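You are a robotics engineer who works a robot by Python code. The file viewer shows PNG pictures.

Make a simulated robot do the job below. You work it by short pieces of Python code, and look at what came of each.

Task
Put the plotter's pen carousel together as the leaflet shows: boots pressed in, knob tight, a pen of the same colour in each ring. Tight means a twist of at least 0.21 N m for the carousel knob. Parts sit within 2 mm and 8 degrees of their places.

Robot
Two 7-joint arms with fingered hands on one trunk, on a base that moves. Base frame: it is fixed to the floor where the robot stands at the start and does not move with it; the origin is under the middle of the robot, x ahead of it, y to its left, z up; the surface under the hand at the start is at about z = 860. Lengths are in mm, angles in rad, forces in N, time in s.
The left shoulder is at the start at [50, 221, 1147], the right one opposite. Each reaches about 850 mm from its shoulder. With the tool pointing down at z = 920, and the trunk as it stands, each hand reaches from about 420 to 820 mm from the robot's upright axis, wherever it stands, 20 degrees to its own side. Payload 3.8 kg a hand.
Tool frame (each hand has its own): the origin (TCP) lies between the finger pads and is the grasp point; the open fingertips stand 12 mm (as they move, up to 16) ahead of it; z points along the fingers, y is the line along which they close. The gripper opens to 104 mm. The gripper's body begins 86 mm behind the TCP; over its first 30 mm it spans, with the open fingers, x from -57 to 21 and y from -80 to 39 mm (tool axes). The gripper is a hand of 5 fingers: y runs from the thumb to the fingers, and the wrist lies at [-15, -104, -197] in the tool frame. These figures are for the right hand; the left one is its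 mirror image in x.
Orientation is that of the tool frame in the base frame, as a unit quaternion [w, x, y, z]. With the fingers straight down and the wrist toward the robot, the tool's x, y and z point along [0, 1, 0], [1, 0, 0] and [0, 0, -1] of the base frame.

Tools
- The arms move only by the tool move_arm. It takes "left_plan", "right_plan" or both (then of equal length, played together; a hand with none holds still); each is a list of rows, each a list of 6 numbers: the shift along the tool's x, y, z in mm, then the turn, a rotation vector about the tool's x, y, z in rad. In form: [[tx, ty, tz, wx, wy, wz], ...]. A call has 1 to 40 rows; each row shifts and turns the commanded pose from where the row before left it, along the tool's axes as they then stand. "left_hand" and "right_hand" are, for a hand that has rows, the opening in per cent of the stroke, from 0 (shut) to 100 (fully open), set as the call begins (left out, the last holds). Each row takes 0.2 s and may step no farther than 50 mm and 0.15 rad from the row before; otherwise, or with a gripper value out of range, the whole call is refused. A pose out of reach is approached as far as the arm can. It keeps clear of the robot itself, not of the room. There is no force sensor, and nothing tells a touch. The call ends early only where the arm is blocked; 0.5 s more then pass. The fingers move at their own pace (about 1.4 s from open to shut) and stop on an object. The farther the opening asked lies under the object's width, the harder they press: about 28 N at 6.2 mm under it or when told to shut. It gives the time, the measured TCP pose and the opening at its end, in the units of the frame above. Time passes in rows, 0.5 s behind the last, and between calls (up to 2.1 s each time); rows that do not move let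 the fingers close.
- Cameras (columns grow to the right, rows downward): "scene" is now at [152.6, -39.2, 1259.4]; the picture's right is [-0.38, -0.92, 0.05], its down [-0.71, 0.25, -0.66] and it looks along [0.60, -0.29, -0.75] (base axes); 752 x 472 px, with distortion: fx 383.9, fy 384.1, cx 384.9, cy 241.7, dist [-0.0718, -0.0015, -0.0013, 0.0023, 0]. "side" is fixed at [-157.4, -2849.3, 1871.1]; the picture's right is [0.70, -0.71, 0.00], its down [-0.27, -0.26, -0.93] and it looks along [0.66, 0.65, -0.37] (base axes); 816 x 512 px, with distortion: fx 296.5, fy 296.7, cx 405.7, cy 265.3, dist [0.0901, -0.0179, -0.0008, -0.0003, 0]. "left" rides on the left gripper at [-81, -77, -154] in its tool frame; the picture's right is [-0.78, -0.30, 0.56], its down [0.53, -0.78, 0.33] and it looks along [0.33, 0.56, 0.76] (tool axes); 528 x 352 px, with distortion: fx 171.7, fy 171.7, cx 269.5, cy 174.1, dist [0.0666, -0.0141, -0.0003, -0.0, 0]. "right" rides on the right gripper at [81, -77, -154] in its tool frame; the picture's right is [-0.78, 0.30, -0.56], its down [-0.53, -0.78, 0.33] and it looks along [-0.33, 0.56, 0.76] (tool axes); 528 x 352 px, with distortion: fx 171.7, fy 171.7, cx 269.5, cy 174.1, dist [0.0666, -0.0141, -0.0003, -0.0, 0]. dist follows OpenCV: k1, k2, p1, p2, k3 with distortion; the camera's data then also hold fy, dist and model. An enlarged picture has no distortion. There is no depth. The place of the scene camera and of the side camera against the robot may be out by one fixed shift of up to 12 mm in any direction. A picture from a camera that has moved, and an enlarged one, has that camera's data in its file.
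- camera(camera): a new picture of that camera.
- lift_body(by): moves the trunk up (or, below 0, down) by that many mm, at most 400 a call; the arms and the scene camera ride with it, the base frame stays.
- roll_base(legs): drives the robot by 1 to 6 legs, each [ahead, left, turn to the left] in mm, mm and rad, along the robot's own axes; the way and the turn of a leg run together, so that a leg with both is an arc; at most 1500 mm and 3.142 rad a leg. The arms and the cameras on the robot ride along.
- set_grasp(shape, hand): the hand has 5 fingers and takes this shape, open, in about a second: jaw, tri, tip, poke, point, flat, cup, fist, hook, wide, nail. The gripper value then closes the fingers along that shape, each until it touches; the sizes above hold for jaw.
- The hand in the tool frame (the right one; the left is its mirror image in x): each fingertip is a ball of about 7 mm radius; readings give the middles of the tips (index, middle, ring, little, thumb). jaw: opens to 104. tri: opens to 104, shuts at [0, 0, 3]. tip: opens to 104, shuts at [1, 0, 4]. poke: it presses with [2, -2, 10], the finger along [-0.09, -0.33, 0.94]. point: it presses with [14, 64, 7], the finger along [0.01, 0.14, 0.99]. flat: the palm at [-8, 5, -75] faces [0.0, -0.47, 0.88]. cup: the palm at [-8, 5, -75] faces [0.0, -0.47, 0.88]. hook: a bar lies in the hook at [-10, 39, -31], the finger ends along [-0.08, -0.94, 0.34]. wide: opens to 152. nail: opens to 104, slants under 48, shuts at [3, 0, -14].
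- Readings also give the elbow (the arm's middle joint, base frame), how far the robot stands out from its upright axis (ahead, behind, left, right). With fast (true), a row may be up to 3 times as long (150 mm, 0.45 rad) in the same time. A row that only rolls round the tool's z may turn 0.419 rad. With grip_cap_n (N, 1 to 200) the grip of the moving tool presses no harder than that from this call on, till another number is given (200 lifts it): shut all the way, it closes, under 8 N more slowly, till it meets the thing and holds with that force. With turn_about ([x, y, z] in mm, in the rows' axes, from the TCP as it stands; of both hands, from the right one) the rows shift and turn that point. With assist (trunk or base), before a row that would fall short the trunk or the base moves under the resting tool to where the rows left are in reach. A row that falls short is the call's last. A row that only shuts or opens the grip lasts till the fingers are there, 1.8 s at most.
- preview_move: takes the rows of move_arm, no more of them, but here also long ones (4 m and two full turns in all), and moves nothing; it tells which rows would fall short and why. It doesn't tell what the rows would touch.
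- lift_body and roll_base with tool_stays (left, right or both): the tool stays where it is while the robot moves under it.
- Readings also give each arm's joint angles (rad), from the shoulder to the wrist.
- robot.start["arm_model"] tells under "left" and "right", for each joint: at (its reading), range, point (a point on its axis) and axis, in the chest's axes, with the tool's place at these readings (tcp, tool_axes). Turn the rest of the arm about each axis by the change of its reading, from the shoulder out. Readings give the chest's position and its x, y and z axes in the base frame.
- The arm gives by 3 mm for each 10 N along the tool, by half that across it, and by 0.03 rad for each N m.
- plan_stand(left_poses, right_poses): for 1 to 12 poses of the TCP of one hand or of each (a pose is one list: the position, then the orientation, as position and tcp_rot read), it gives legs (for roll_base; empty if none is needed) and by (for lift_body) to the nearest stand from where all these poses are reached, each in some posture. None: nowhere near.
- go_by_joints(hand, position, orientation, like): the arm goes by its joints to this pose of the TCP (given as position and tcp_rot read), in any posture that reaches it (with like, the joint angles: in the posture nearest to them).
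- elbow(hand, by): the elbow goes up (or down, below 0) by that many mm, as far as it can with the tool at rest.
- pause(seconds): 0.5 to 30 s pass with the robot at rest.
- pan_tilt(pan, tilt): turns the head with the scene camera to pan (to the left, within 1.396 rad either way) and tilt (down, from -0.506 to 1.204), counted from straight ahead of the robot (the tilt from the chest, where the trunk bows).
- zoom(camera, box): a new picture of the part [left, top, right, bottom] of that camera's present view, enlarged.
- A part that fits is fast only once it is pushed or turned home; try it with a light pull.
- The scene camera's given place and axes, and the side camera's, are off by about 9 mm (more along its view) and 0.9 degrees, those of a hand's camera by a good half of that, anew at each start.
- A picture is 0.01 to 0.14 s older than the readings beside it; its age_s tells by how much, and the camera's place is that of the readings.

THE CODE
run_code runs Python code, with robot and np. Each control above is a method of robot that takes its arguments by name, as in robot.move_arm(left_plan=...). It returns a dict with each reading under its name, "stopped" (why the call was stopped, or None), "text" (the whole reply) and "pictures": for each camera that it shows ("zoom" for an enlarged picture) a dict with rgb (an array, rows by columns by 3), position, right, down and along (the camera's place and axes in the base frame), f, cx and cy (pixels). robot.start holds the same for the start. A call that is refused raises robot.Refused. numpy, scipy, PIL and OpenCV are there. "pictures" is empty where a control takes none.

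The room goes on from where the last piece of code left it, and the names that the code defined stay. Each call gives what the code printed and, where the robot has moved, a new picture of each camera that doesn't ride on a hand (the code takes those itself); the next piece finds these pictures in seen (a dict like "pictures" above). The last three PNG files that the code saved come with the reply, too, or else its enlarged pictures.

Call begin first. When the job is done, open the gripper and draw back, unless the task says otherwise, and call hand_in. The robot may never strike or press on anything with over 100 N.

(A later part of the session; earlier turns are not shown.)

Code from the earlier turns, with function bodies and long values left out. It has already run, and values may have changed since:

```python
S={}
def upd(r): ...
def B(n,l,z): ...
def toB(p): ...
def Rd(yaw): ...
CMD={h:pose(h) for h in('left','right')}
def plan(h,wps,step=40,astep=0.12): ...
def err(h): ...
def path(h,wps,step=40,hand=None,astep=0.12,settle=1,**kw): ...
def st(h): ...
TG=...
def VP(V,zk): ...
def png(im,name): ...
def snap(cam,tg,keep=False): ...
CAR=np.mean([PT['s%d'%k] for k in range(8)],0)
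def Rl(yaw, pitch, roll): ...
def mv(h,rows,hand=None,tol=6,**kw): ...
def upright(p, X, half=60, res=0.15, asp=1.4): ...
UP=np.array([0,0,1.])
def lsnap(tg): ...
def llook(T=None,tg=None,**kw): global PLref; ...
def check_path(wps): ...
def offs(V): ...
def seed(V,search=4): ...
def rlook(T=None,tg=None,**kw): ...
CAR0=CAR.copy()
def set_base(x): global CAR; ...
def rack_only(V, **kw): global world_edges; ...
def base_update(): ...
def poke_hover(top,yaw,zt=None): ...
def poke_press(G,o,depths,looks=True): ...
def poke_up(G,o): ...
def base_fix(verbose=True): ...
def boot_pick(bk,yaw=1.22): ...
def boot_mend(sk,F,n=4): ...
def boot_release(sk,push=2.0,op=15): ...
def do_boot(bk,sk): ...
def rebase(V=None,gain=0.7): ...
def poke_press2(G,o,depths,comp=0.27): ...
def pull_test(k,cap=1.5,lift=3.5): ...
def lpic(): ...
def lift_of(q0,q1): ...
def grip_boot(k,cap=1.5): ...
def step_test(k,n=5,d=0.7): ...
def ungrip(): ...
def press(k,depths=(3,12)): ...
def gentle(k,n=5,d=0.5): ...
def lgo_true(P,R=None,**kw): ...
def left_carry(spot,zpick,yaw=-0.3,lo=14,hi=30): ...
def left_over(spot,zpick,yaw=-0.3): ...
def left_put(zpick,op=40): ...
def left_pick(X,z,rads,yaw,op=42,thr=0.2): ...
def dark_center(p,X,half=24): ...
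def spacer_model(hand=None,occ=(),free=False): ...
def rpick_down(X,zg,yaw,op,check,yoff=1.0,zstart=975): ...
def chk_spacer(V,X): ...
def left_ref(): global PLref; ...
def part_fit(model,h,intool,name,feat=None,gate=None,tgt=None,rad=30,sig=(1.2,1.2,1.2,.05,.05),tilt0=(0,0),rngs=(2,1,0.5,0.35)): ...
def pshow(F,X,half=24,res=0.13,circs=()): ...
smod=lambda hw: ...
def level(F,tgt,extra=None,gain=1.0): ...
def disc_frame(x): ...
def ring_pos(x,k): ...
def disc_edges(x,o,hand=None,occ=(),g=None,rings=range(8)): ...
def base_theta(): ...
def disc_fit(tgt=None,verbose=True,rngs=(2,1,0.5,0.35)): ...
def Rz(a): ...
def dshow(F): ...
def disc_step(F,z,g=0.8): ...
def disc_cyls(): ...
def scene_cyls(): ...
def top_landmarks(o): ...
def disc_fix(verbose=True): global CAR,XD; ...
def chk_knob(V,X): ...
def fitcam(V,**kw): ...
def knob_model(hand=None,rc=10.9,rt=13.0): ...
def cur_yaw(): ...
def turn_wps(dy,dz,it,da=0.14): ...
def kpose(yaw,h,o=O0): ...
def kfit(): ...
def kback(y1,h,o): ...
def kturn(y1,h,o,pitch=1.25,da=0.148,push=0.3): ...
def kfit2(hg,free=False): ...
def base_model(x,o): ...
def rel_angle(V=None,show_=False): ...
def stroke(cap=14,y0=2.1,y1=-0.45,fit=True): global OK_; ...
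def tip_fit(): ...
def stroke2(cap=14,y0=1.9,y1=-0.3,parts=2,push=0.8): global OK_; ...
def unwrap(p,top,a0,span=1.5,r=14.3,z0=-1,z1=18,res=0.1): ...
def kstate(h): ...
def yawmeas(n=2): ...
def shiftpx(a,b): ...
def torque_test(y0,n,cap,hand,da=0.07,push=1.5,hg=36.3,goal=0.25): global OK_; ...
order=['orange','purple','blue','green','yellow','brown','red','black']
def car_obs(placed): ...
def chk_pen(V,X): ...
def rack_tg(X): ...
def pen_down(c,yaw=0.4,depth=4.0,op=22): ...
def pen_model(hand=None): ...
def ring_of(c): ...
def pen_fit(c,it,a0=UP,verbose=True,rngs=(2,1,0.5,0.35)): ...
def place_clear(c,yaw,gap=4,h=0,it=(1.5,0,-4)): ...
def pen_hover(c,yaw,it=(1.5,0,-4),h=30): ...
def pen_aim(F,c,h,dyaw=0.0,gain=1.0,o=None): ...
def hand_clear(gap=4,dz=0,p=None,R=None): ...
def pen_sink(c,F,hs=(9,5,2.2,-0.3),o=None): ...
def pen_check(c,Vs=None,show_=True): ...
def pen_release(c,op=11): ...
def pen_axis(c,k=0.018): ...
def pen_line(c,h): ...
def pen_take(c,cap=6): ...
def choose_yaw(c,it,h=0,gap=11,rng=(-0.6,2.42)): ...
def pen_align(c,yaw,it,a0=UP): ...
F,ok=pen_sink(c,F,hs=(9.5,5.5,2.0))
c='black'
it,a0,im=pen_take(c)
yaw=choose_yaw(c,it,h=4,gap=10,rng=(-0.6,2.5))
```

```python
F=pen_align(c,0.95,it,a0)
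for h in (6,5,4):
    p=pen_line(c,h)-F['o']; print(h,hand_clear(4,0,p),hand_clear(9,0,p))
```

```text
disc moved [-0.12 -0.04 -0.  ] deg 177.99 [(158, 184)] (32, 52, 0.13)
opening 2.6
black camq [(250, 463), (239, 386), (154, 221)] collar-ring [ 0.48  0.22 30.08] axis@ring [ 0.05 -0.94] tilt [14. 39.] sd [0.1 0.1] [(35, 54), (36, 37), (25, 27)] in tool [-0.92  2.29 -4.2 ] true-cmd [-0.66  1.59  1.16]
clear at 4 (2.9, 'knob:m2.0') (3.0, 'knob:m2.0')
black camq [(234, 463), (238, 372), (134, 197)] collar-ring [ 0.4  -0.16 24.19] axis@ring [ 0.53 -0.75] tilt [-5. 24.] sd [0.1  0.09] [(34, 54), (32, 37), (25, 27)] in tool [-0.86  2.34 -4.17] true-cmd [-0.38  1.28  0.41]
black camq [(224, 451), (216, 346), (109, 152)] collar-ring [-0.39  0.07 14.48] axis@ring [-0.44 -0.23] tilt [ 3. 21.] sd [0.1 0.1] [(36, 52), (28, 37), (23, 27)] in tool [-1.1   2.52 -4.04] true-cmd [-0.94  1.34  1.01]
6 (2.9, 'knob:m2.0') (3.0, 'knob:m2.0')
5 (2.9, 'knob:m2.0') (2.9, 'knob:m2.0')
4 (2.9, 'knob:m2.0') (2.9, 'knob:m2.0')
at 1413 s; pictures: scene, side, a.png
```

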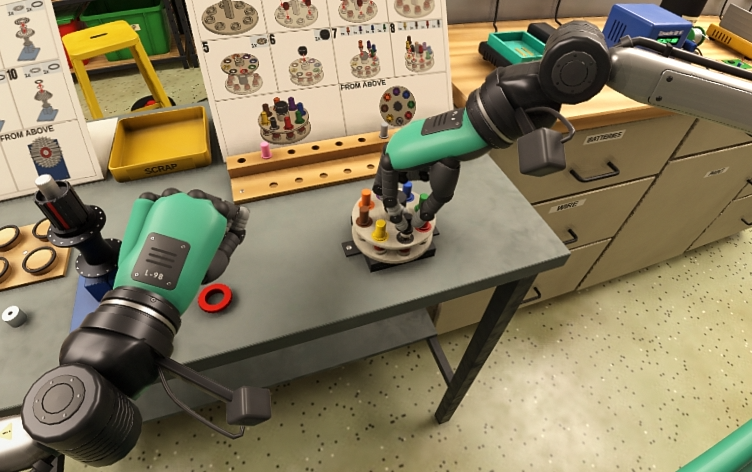

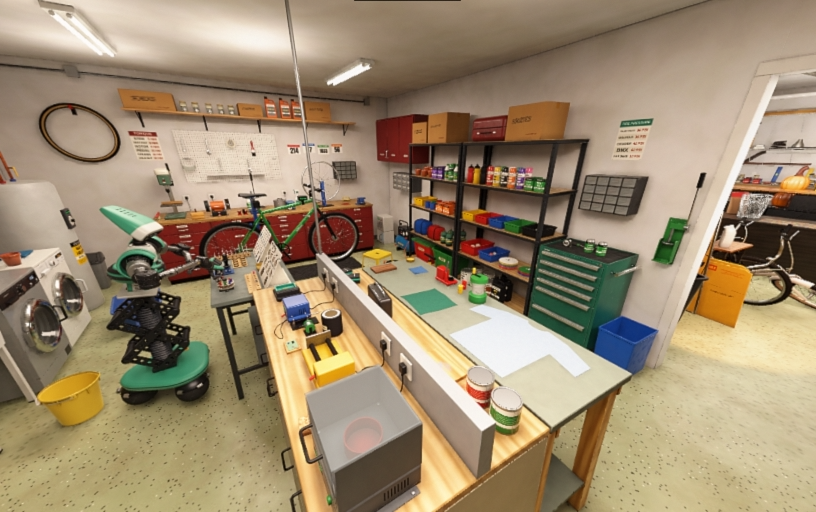

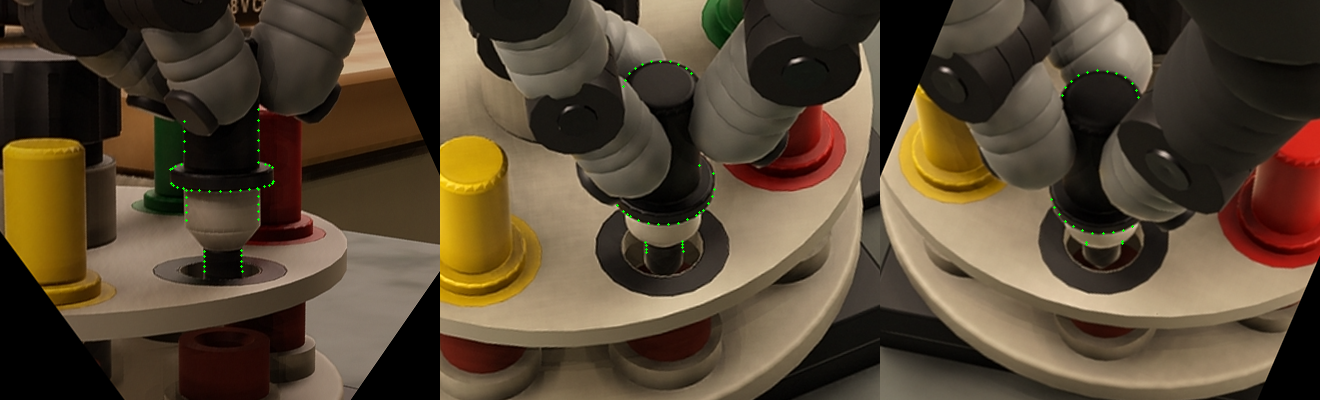

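```python
F,ok=pen_sink(c,F,hs=(9.5,6.5,3.8)); print(ok,S['right_opening']); png(pshow(F,F['x'][:3]-UP*22,half=30,res=0.16),'b.png')
if ok: e,x,im=pen_release(c,10)
```

```text
black camq [(223, 442), (213, 337), (88, 123)] collar-ring [ 0.17 -0.1   8.98] axis@ring [ 0.18 -0.25] tilt [-2. 17.] sd [0.1 0.1] [(35, 42), (25, 29), (22, 23)] in tool [-1.07  2.39 -4.1 ] true-cmd [-0.64  1.31  0.27]
black camq [(235, 439), (205, 321), (90, 129)] collar-ring [ 0.58 -0.18  7.18] axis@ring [ 0.62 -0.27] tilt [-5. 12.] sd [0.09 0.1 ] [(32, 44), (24, 29), (21, 23)] in tool [-1.    2.39 -4.14] true-cmd [-0.17  1.12  1.22]
black camq [(223, 426), (196, 294), (77, 110)] collar-ring [-0.09 -0.59  3.55] axis@ring [-0.03 -0.68] tilt [-16.  24.] sd [0.08 0.1 ] [(39, 48), (19, 26), (21, 24)] in tool [-0.97  2.37 -4.16] true-cmd [-1.05  1.03  0.27]
True 2.6
released 8.6
disc moved [ 0.05  0.01 -0.  ] deg 178.03 [(172, 196)] (33, 49, 0.13)
CHECK black collar-ring [-0.46 -0.55 -0.03] tilt deg 0.2 [-2.  4.] [(44, 68), (41, 56), (32, 57)]
at 1420 s; pictures: scene, side, b.png, a.png
```

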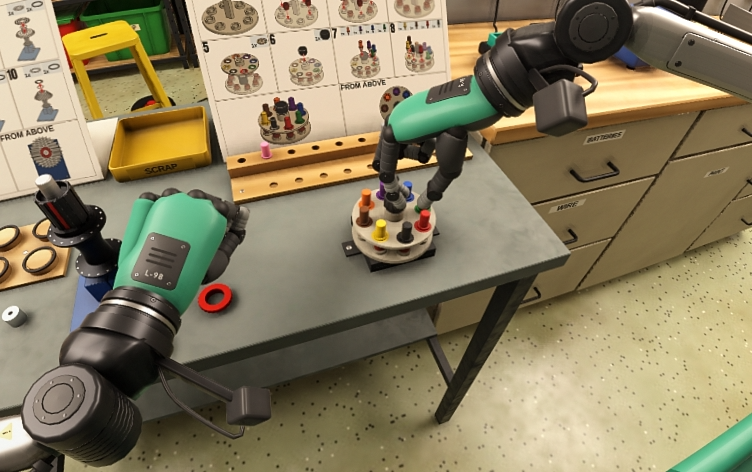

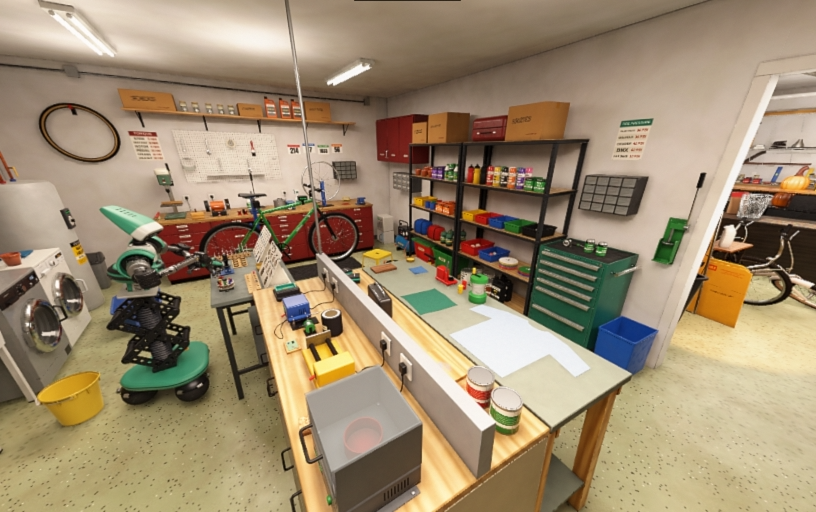

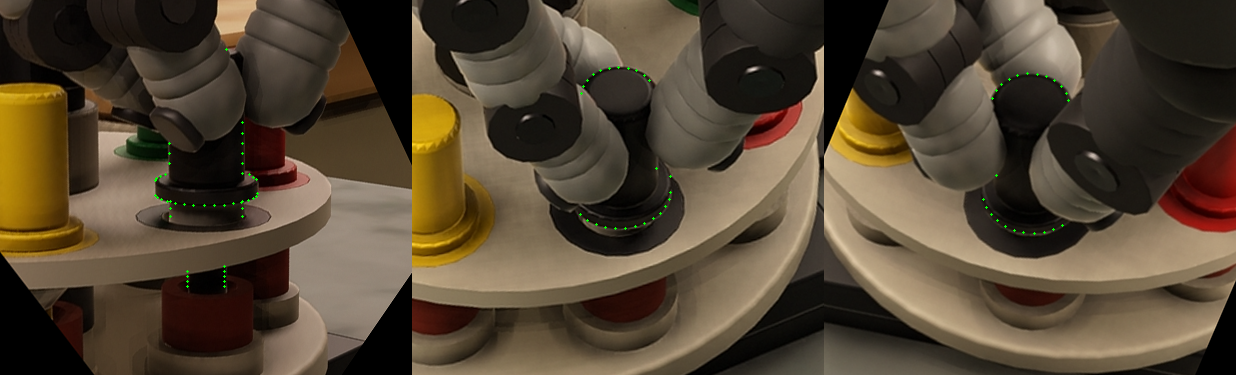

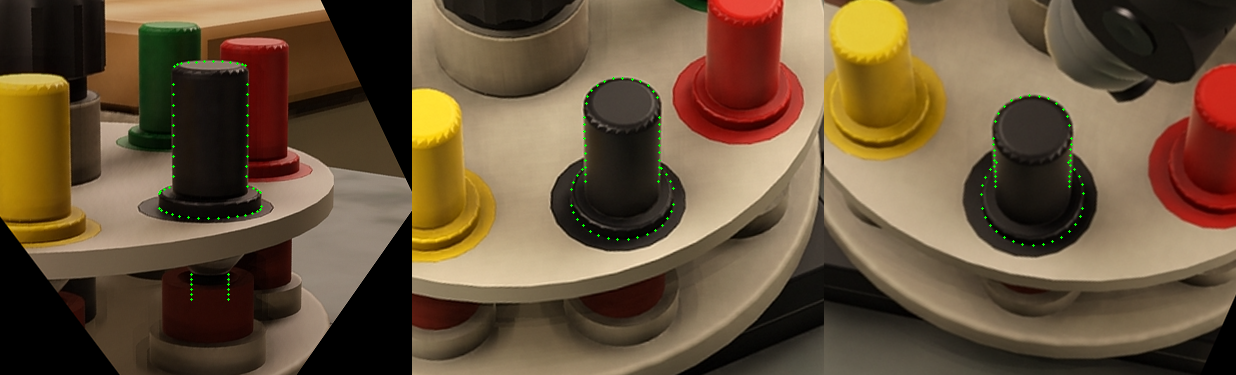

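```python
wps=[(CMD['right'][0]*[1,1,0]+UP*1030,None,20),(B(490,-370,1040),Rd(0.8),25)]
check_path(wps); path('right',wps,settle=1); mv('right',[[0]*6]*2,hand=100)
disc_fix(); 
for cc in order: pen_check(cc,show_=False)
F=kfit2(34.85); rel_angle(F['Vs'][0]); tip_fit()
Vl=lsnap({'t':(CAR+UP*20,70)}); Vs=snap('scene',{'t':(CAR+UP*15,90)}); Vr=snap('right',{'t':(CAR+UP*15,90)})
png(upright(VP(Vl,'t'),CAR0+UP*18,52,0.14,1.4)['rgb'],'a.png')
png(np.hstack([upright(VP(V,'t'),CAR+UP*12,75,0.25,1.1)['rgb'] for V in (Vs,Vr)]),'b.png')
```

```text
disc moved [-0.03  0.   -0.  ] deg 178.01 [(181, 207)] (74, 98, 0.1)
CHECK orange collar-ring [0.15 0.48 0.14] tilt deg 0.6 [ 5. -8.] [(21, 41), (37, 48), (25, 56)]
CHECK purple collar-ring [-0.1   0.18 -0.01] tilt deg 0.2 [0. 4.] [(29, 37), (36, 42), (35, 56)]
CHECK blue collar-ring [ 0.16  0.22 -0.18] tilt deg 0.5 [ 2. -8.] [(0, 0), (34, 40), (37, 57)]
CHECK green collar-ring [ 0.24  0.05 -0.26] tilt deg 0.3 [ 4. -4.] [(22, 37), (40, 49), (34, 57)]
CHECK yellow collar-ring [-0.61  0.07  0.18] tilt deg 0.6 [10.  4.] [(43, 68), (40, 57), (32, 57)]
CHECK brown collar-ring [ 0.06  0.03 -0.07] tilt deg 1.3 [-3. 22.] [(51, 68), (40, 56), (32, 56)]
CHECK red collar-ring [ 0.07 -0.87 -0.14] tilt deg 0.5 [ 7. -5.] [(24, 41), (46, 57), (38, 57)]
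CHECK black collar-ring [-0.41 -0.34  0.04] tilt deg 1.0 [-14.  12.] [(59, 68), (32, 56), (30, 56)]
knob h 35.00 xy [-0.04  0.29] [(32, 68), (45, 47), (21, 33)] camq [(227, 446), (348, 558), (408, 623)] in tool [60.56 24.34 96.29] true-cmd [-1.5   0.38 -0.66]
base deg -0.89 [0.17 0.14] [(99, 135)] disc deg -1.90 [(139, 203)] rel -1.00
  tip [-6.  1.] knob shift [-0.07 -0.09 -0.3 ] deg -2.02 [(147, 207), (130, 203)] (74, 98) (51, 98)
at 1427 s; pictures: scene, side, a.png, b.png
```

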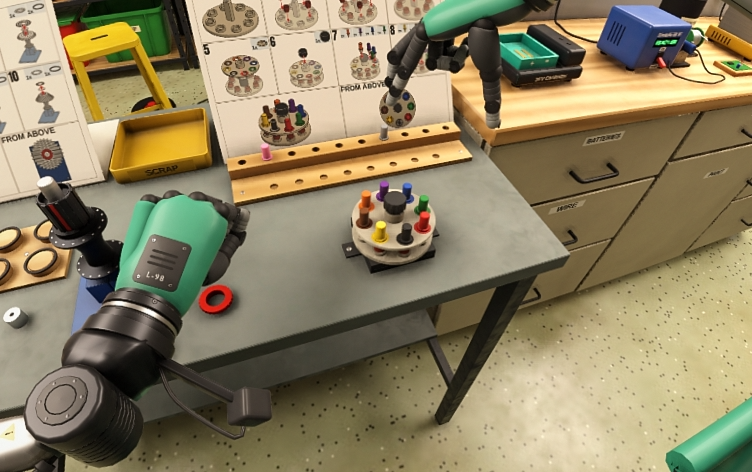

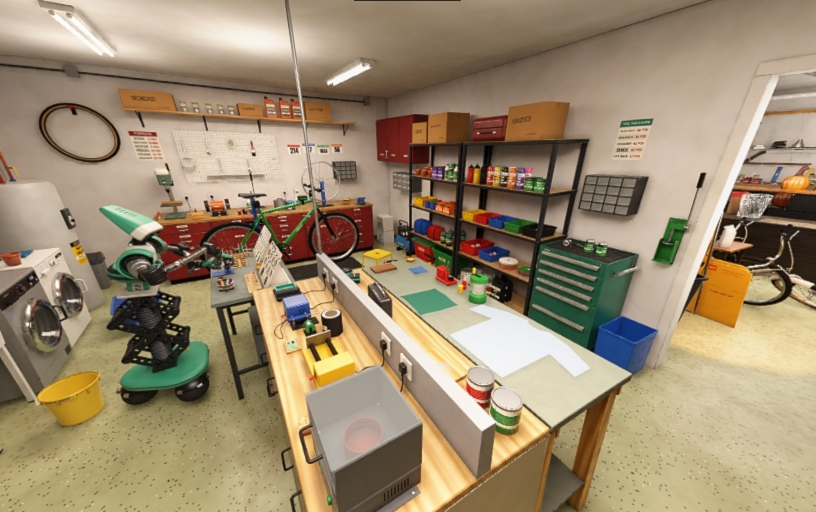

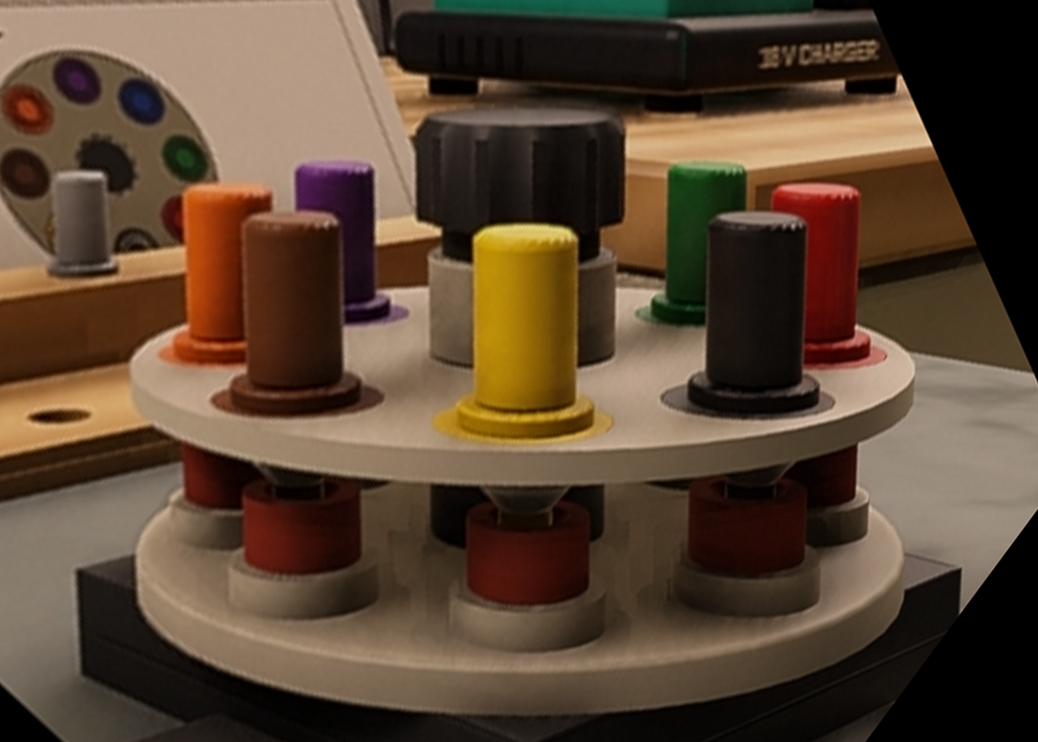

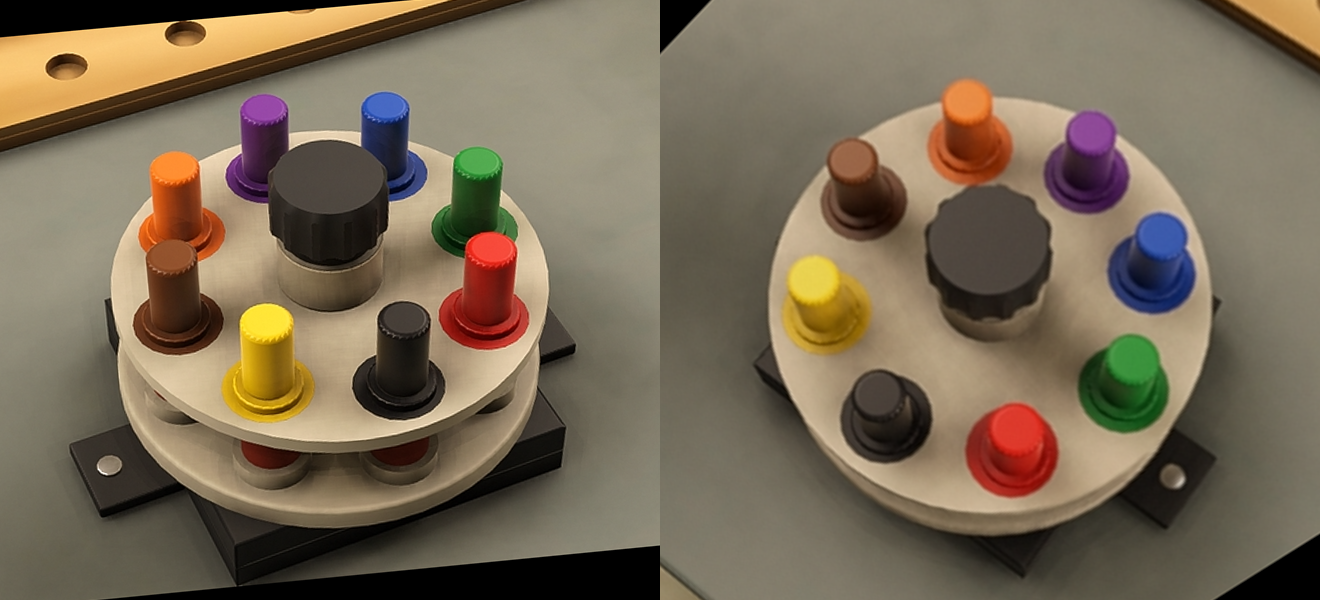

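```python
pl=VP(llook(tg={'car':TG['car'],'t':(CAR+UP*47,26)}),'t'); top=CAR+UP*53.9; al=np.arctan2(*(pl['position']-top)[[1,0]])
png(unwrap(pl,top,al,1.2,z0=3,z1=14),'c.png')
print(toB(CMD['left'][0]),err('left'))
wl=[(B(490,-110,1020),None,15),(B(495,-110,1090),Rl(-0.35,0.5,0.1),20),(B(480,-20,1130),Rl(-0.1,0.2,0),25)]
print(robot.preview_move(left_plan=plan('left',wl,4000,3))['text'].split('\n')[0])
wps=[(B(470,-400,1110),Rd(0.6),25)]; check_path(wps); path('right',wps)
path('left',wl,astep=0.1,tol=10); st('left'); st('right')
```

```text
[ 465. -110.  955.] (array([ 1.36, -0.14, -0.3 ]), array([-0.01, -0.  , -0.  ]))
every row is in reach
left t 1432.8 cmdB [ 480.  -20. 1130.] err [-0.3  2.1  2.1] [-2.  0.  4.] open 0.0 J [ 1.68  0.82 -1.02  2.18  1.05 -1.68  1.09] elb [ 268.  297. 1158.]
right t 1432.8 cmdB [ 470. -400. 1110.] err [-0.8 -1.   0.3] [ 3.  1. -2.] open 98.1 J [ 1.82  1.36 -1.22  1.94  1.76 -1.34  0.03] elb [ 135. -623. 1168.]
at 1433 s; pictures: scene, side, c.png
```

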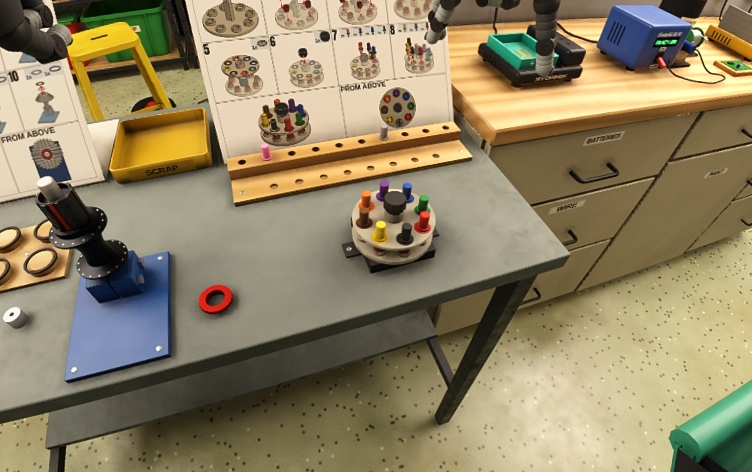

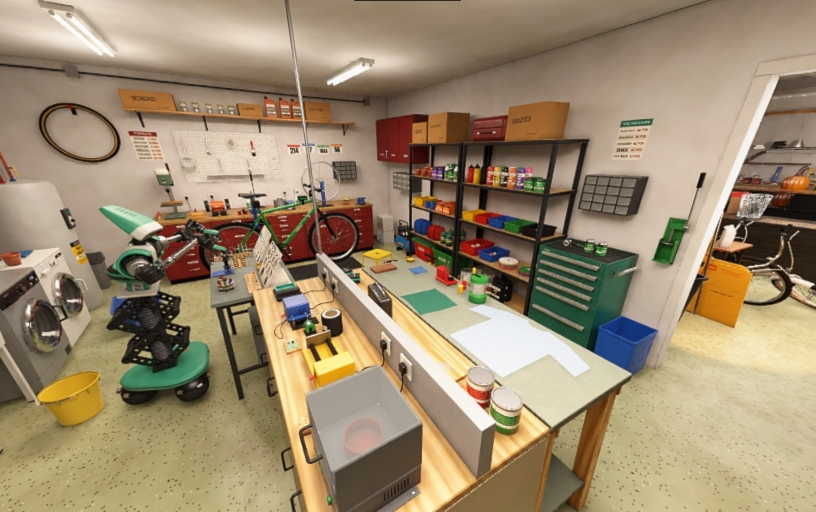

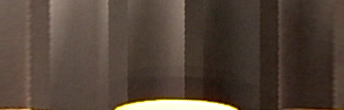

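```python
upd(robot.set_grasp(shape='jaw',hand='left')); mv('left',[[0]*6]*2,hand=100,tol=10); upd(robot.pause(seconds=1)); print(S['left_opening'],S['right_opening'])
p0=robot.start['pictures']['scene']; al=np.array(p0['along']); print(al,p0['position'])
pan=np.arctan2(al[1],al[0]); r=robot.pan_tilt(pan=0.15,tilt=0.72); p1=robot.camera(camera='scene')['pictures']['scene']
png(np.hstack([np.asarray(p0['rgb']).astype(np.uint8),np.asarray(p1['rgb']).astype(np.uint8)]),'a.png')
r=robot.pan_tilt(pan=-0.35,tilt=0.72)
```

```text
97.9 98.1
[ 0.6  -0.29 -0.75] [ 152.6  -39.2 1259.4]
at 1439 s; pictures: scene, side, a.png
```

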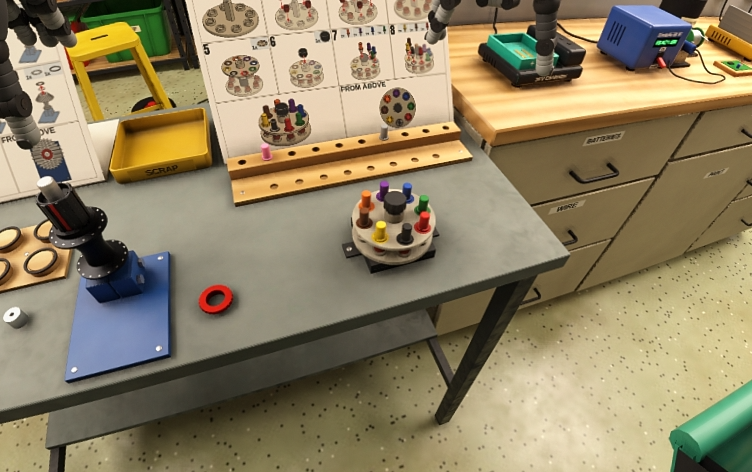

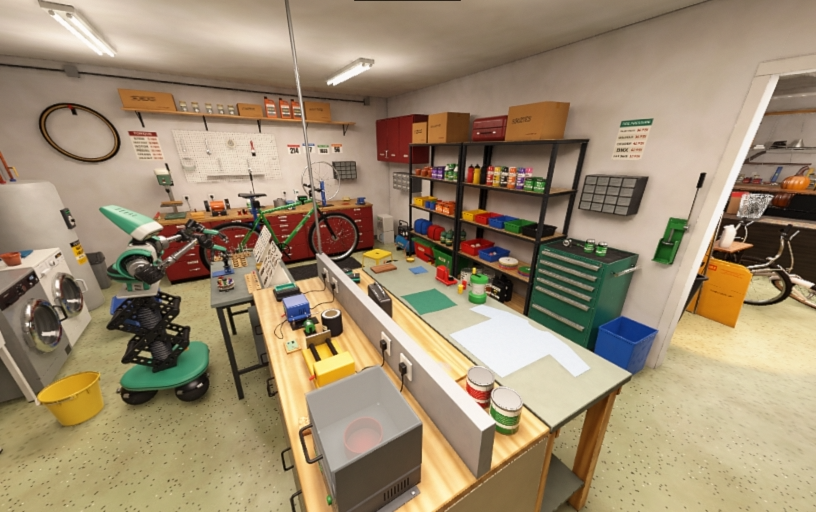

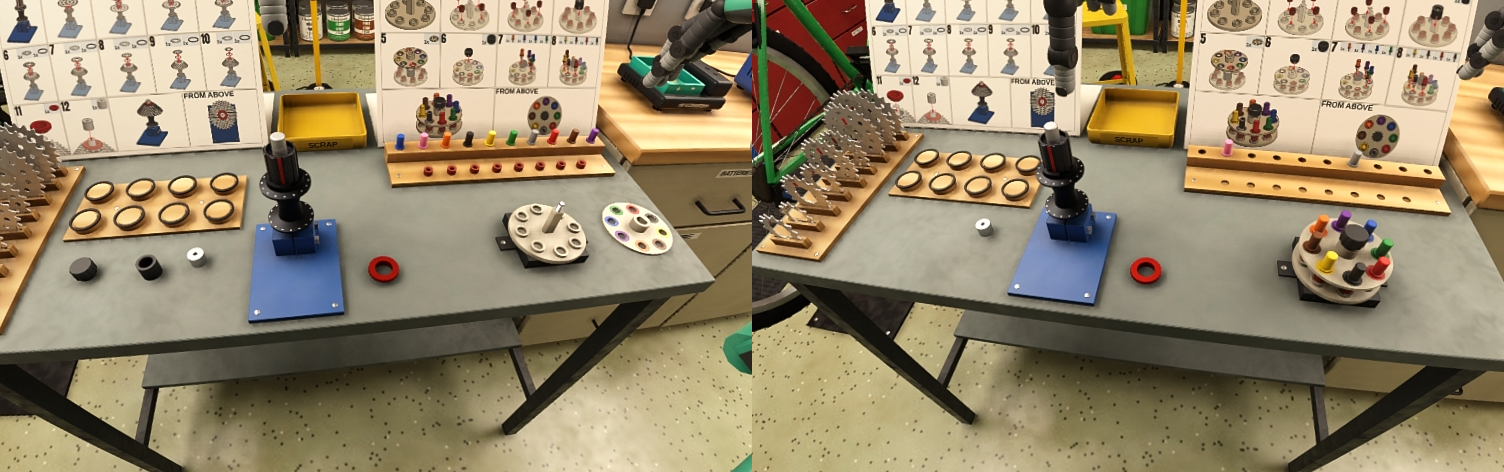

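Request:
hand_in()

```text
Handed in.
```

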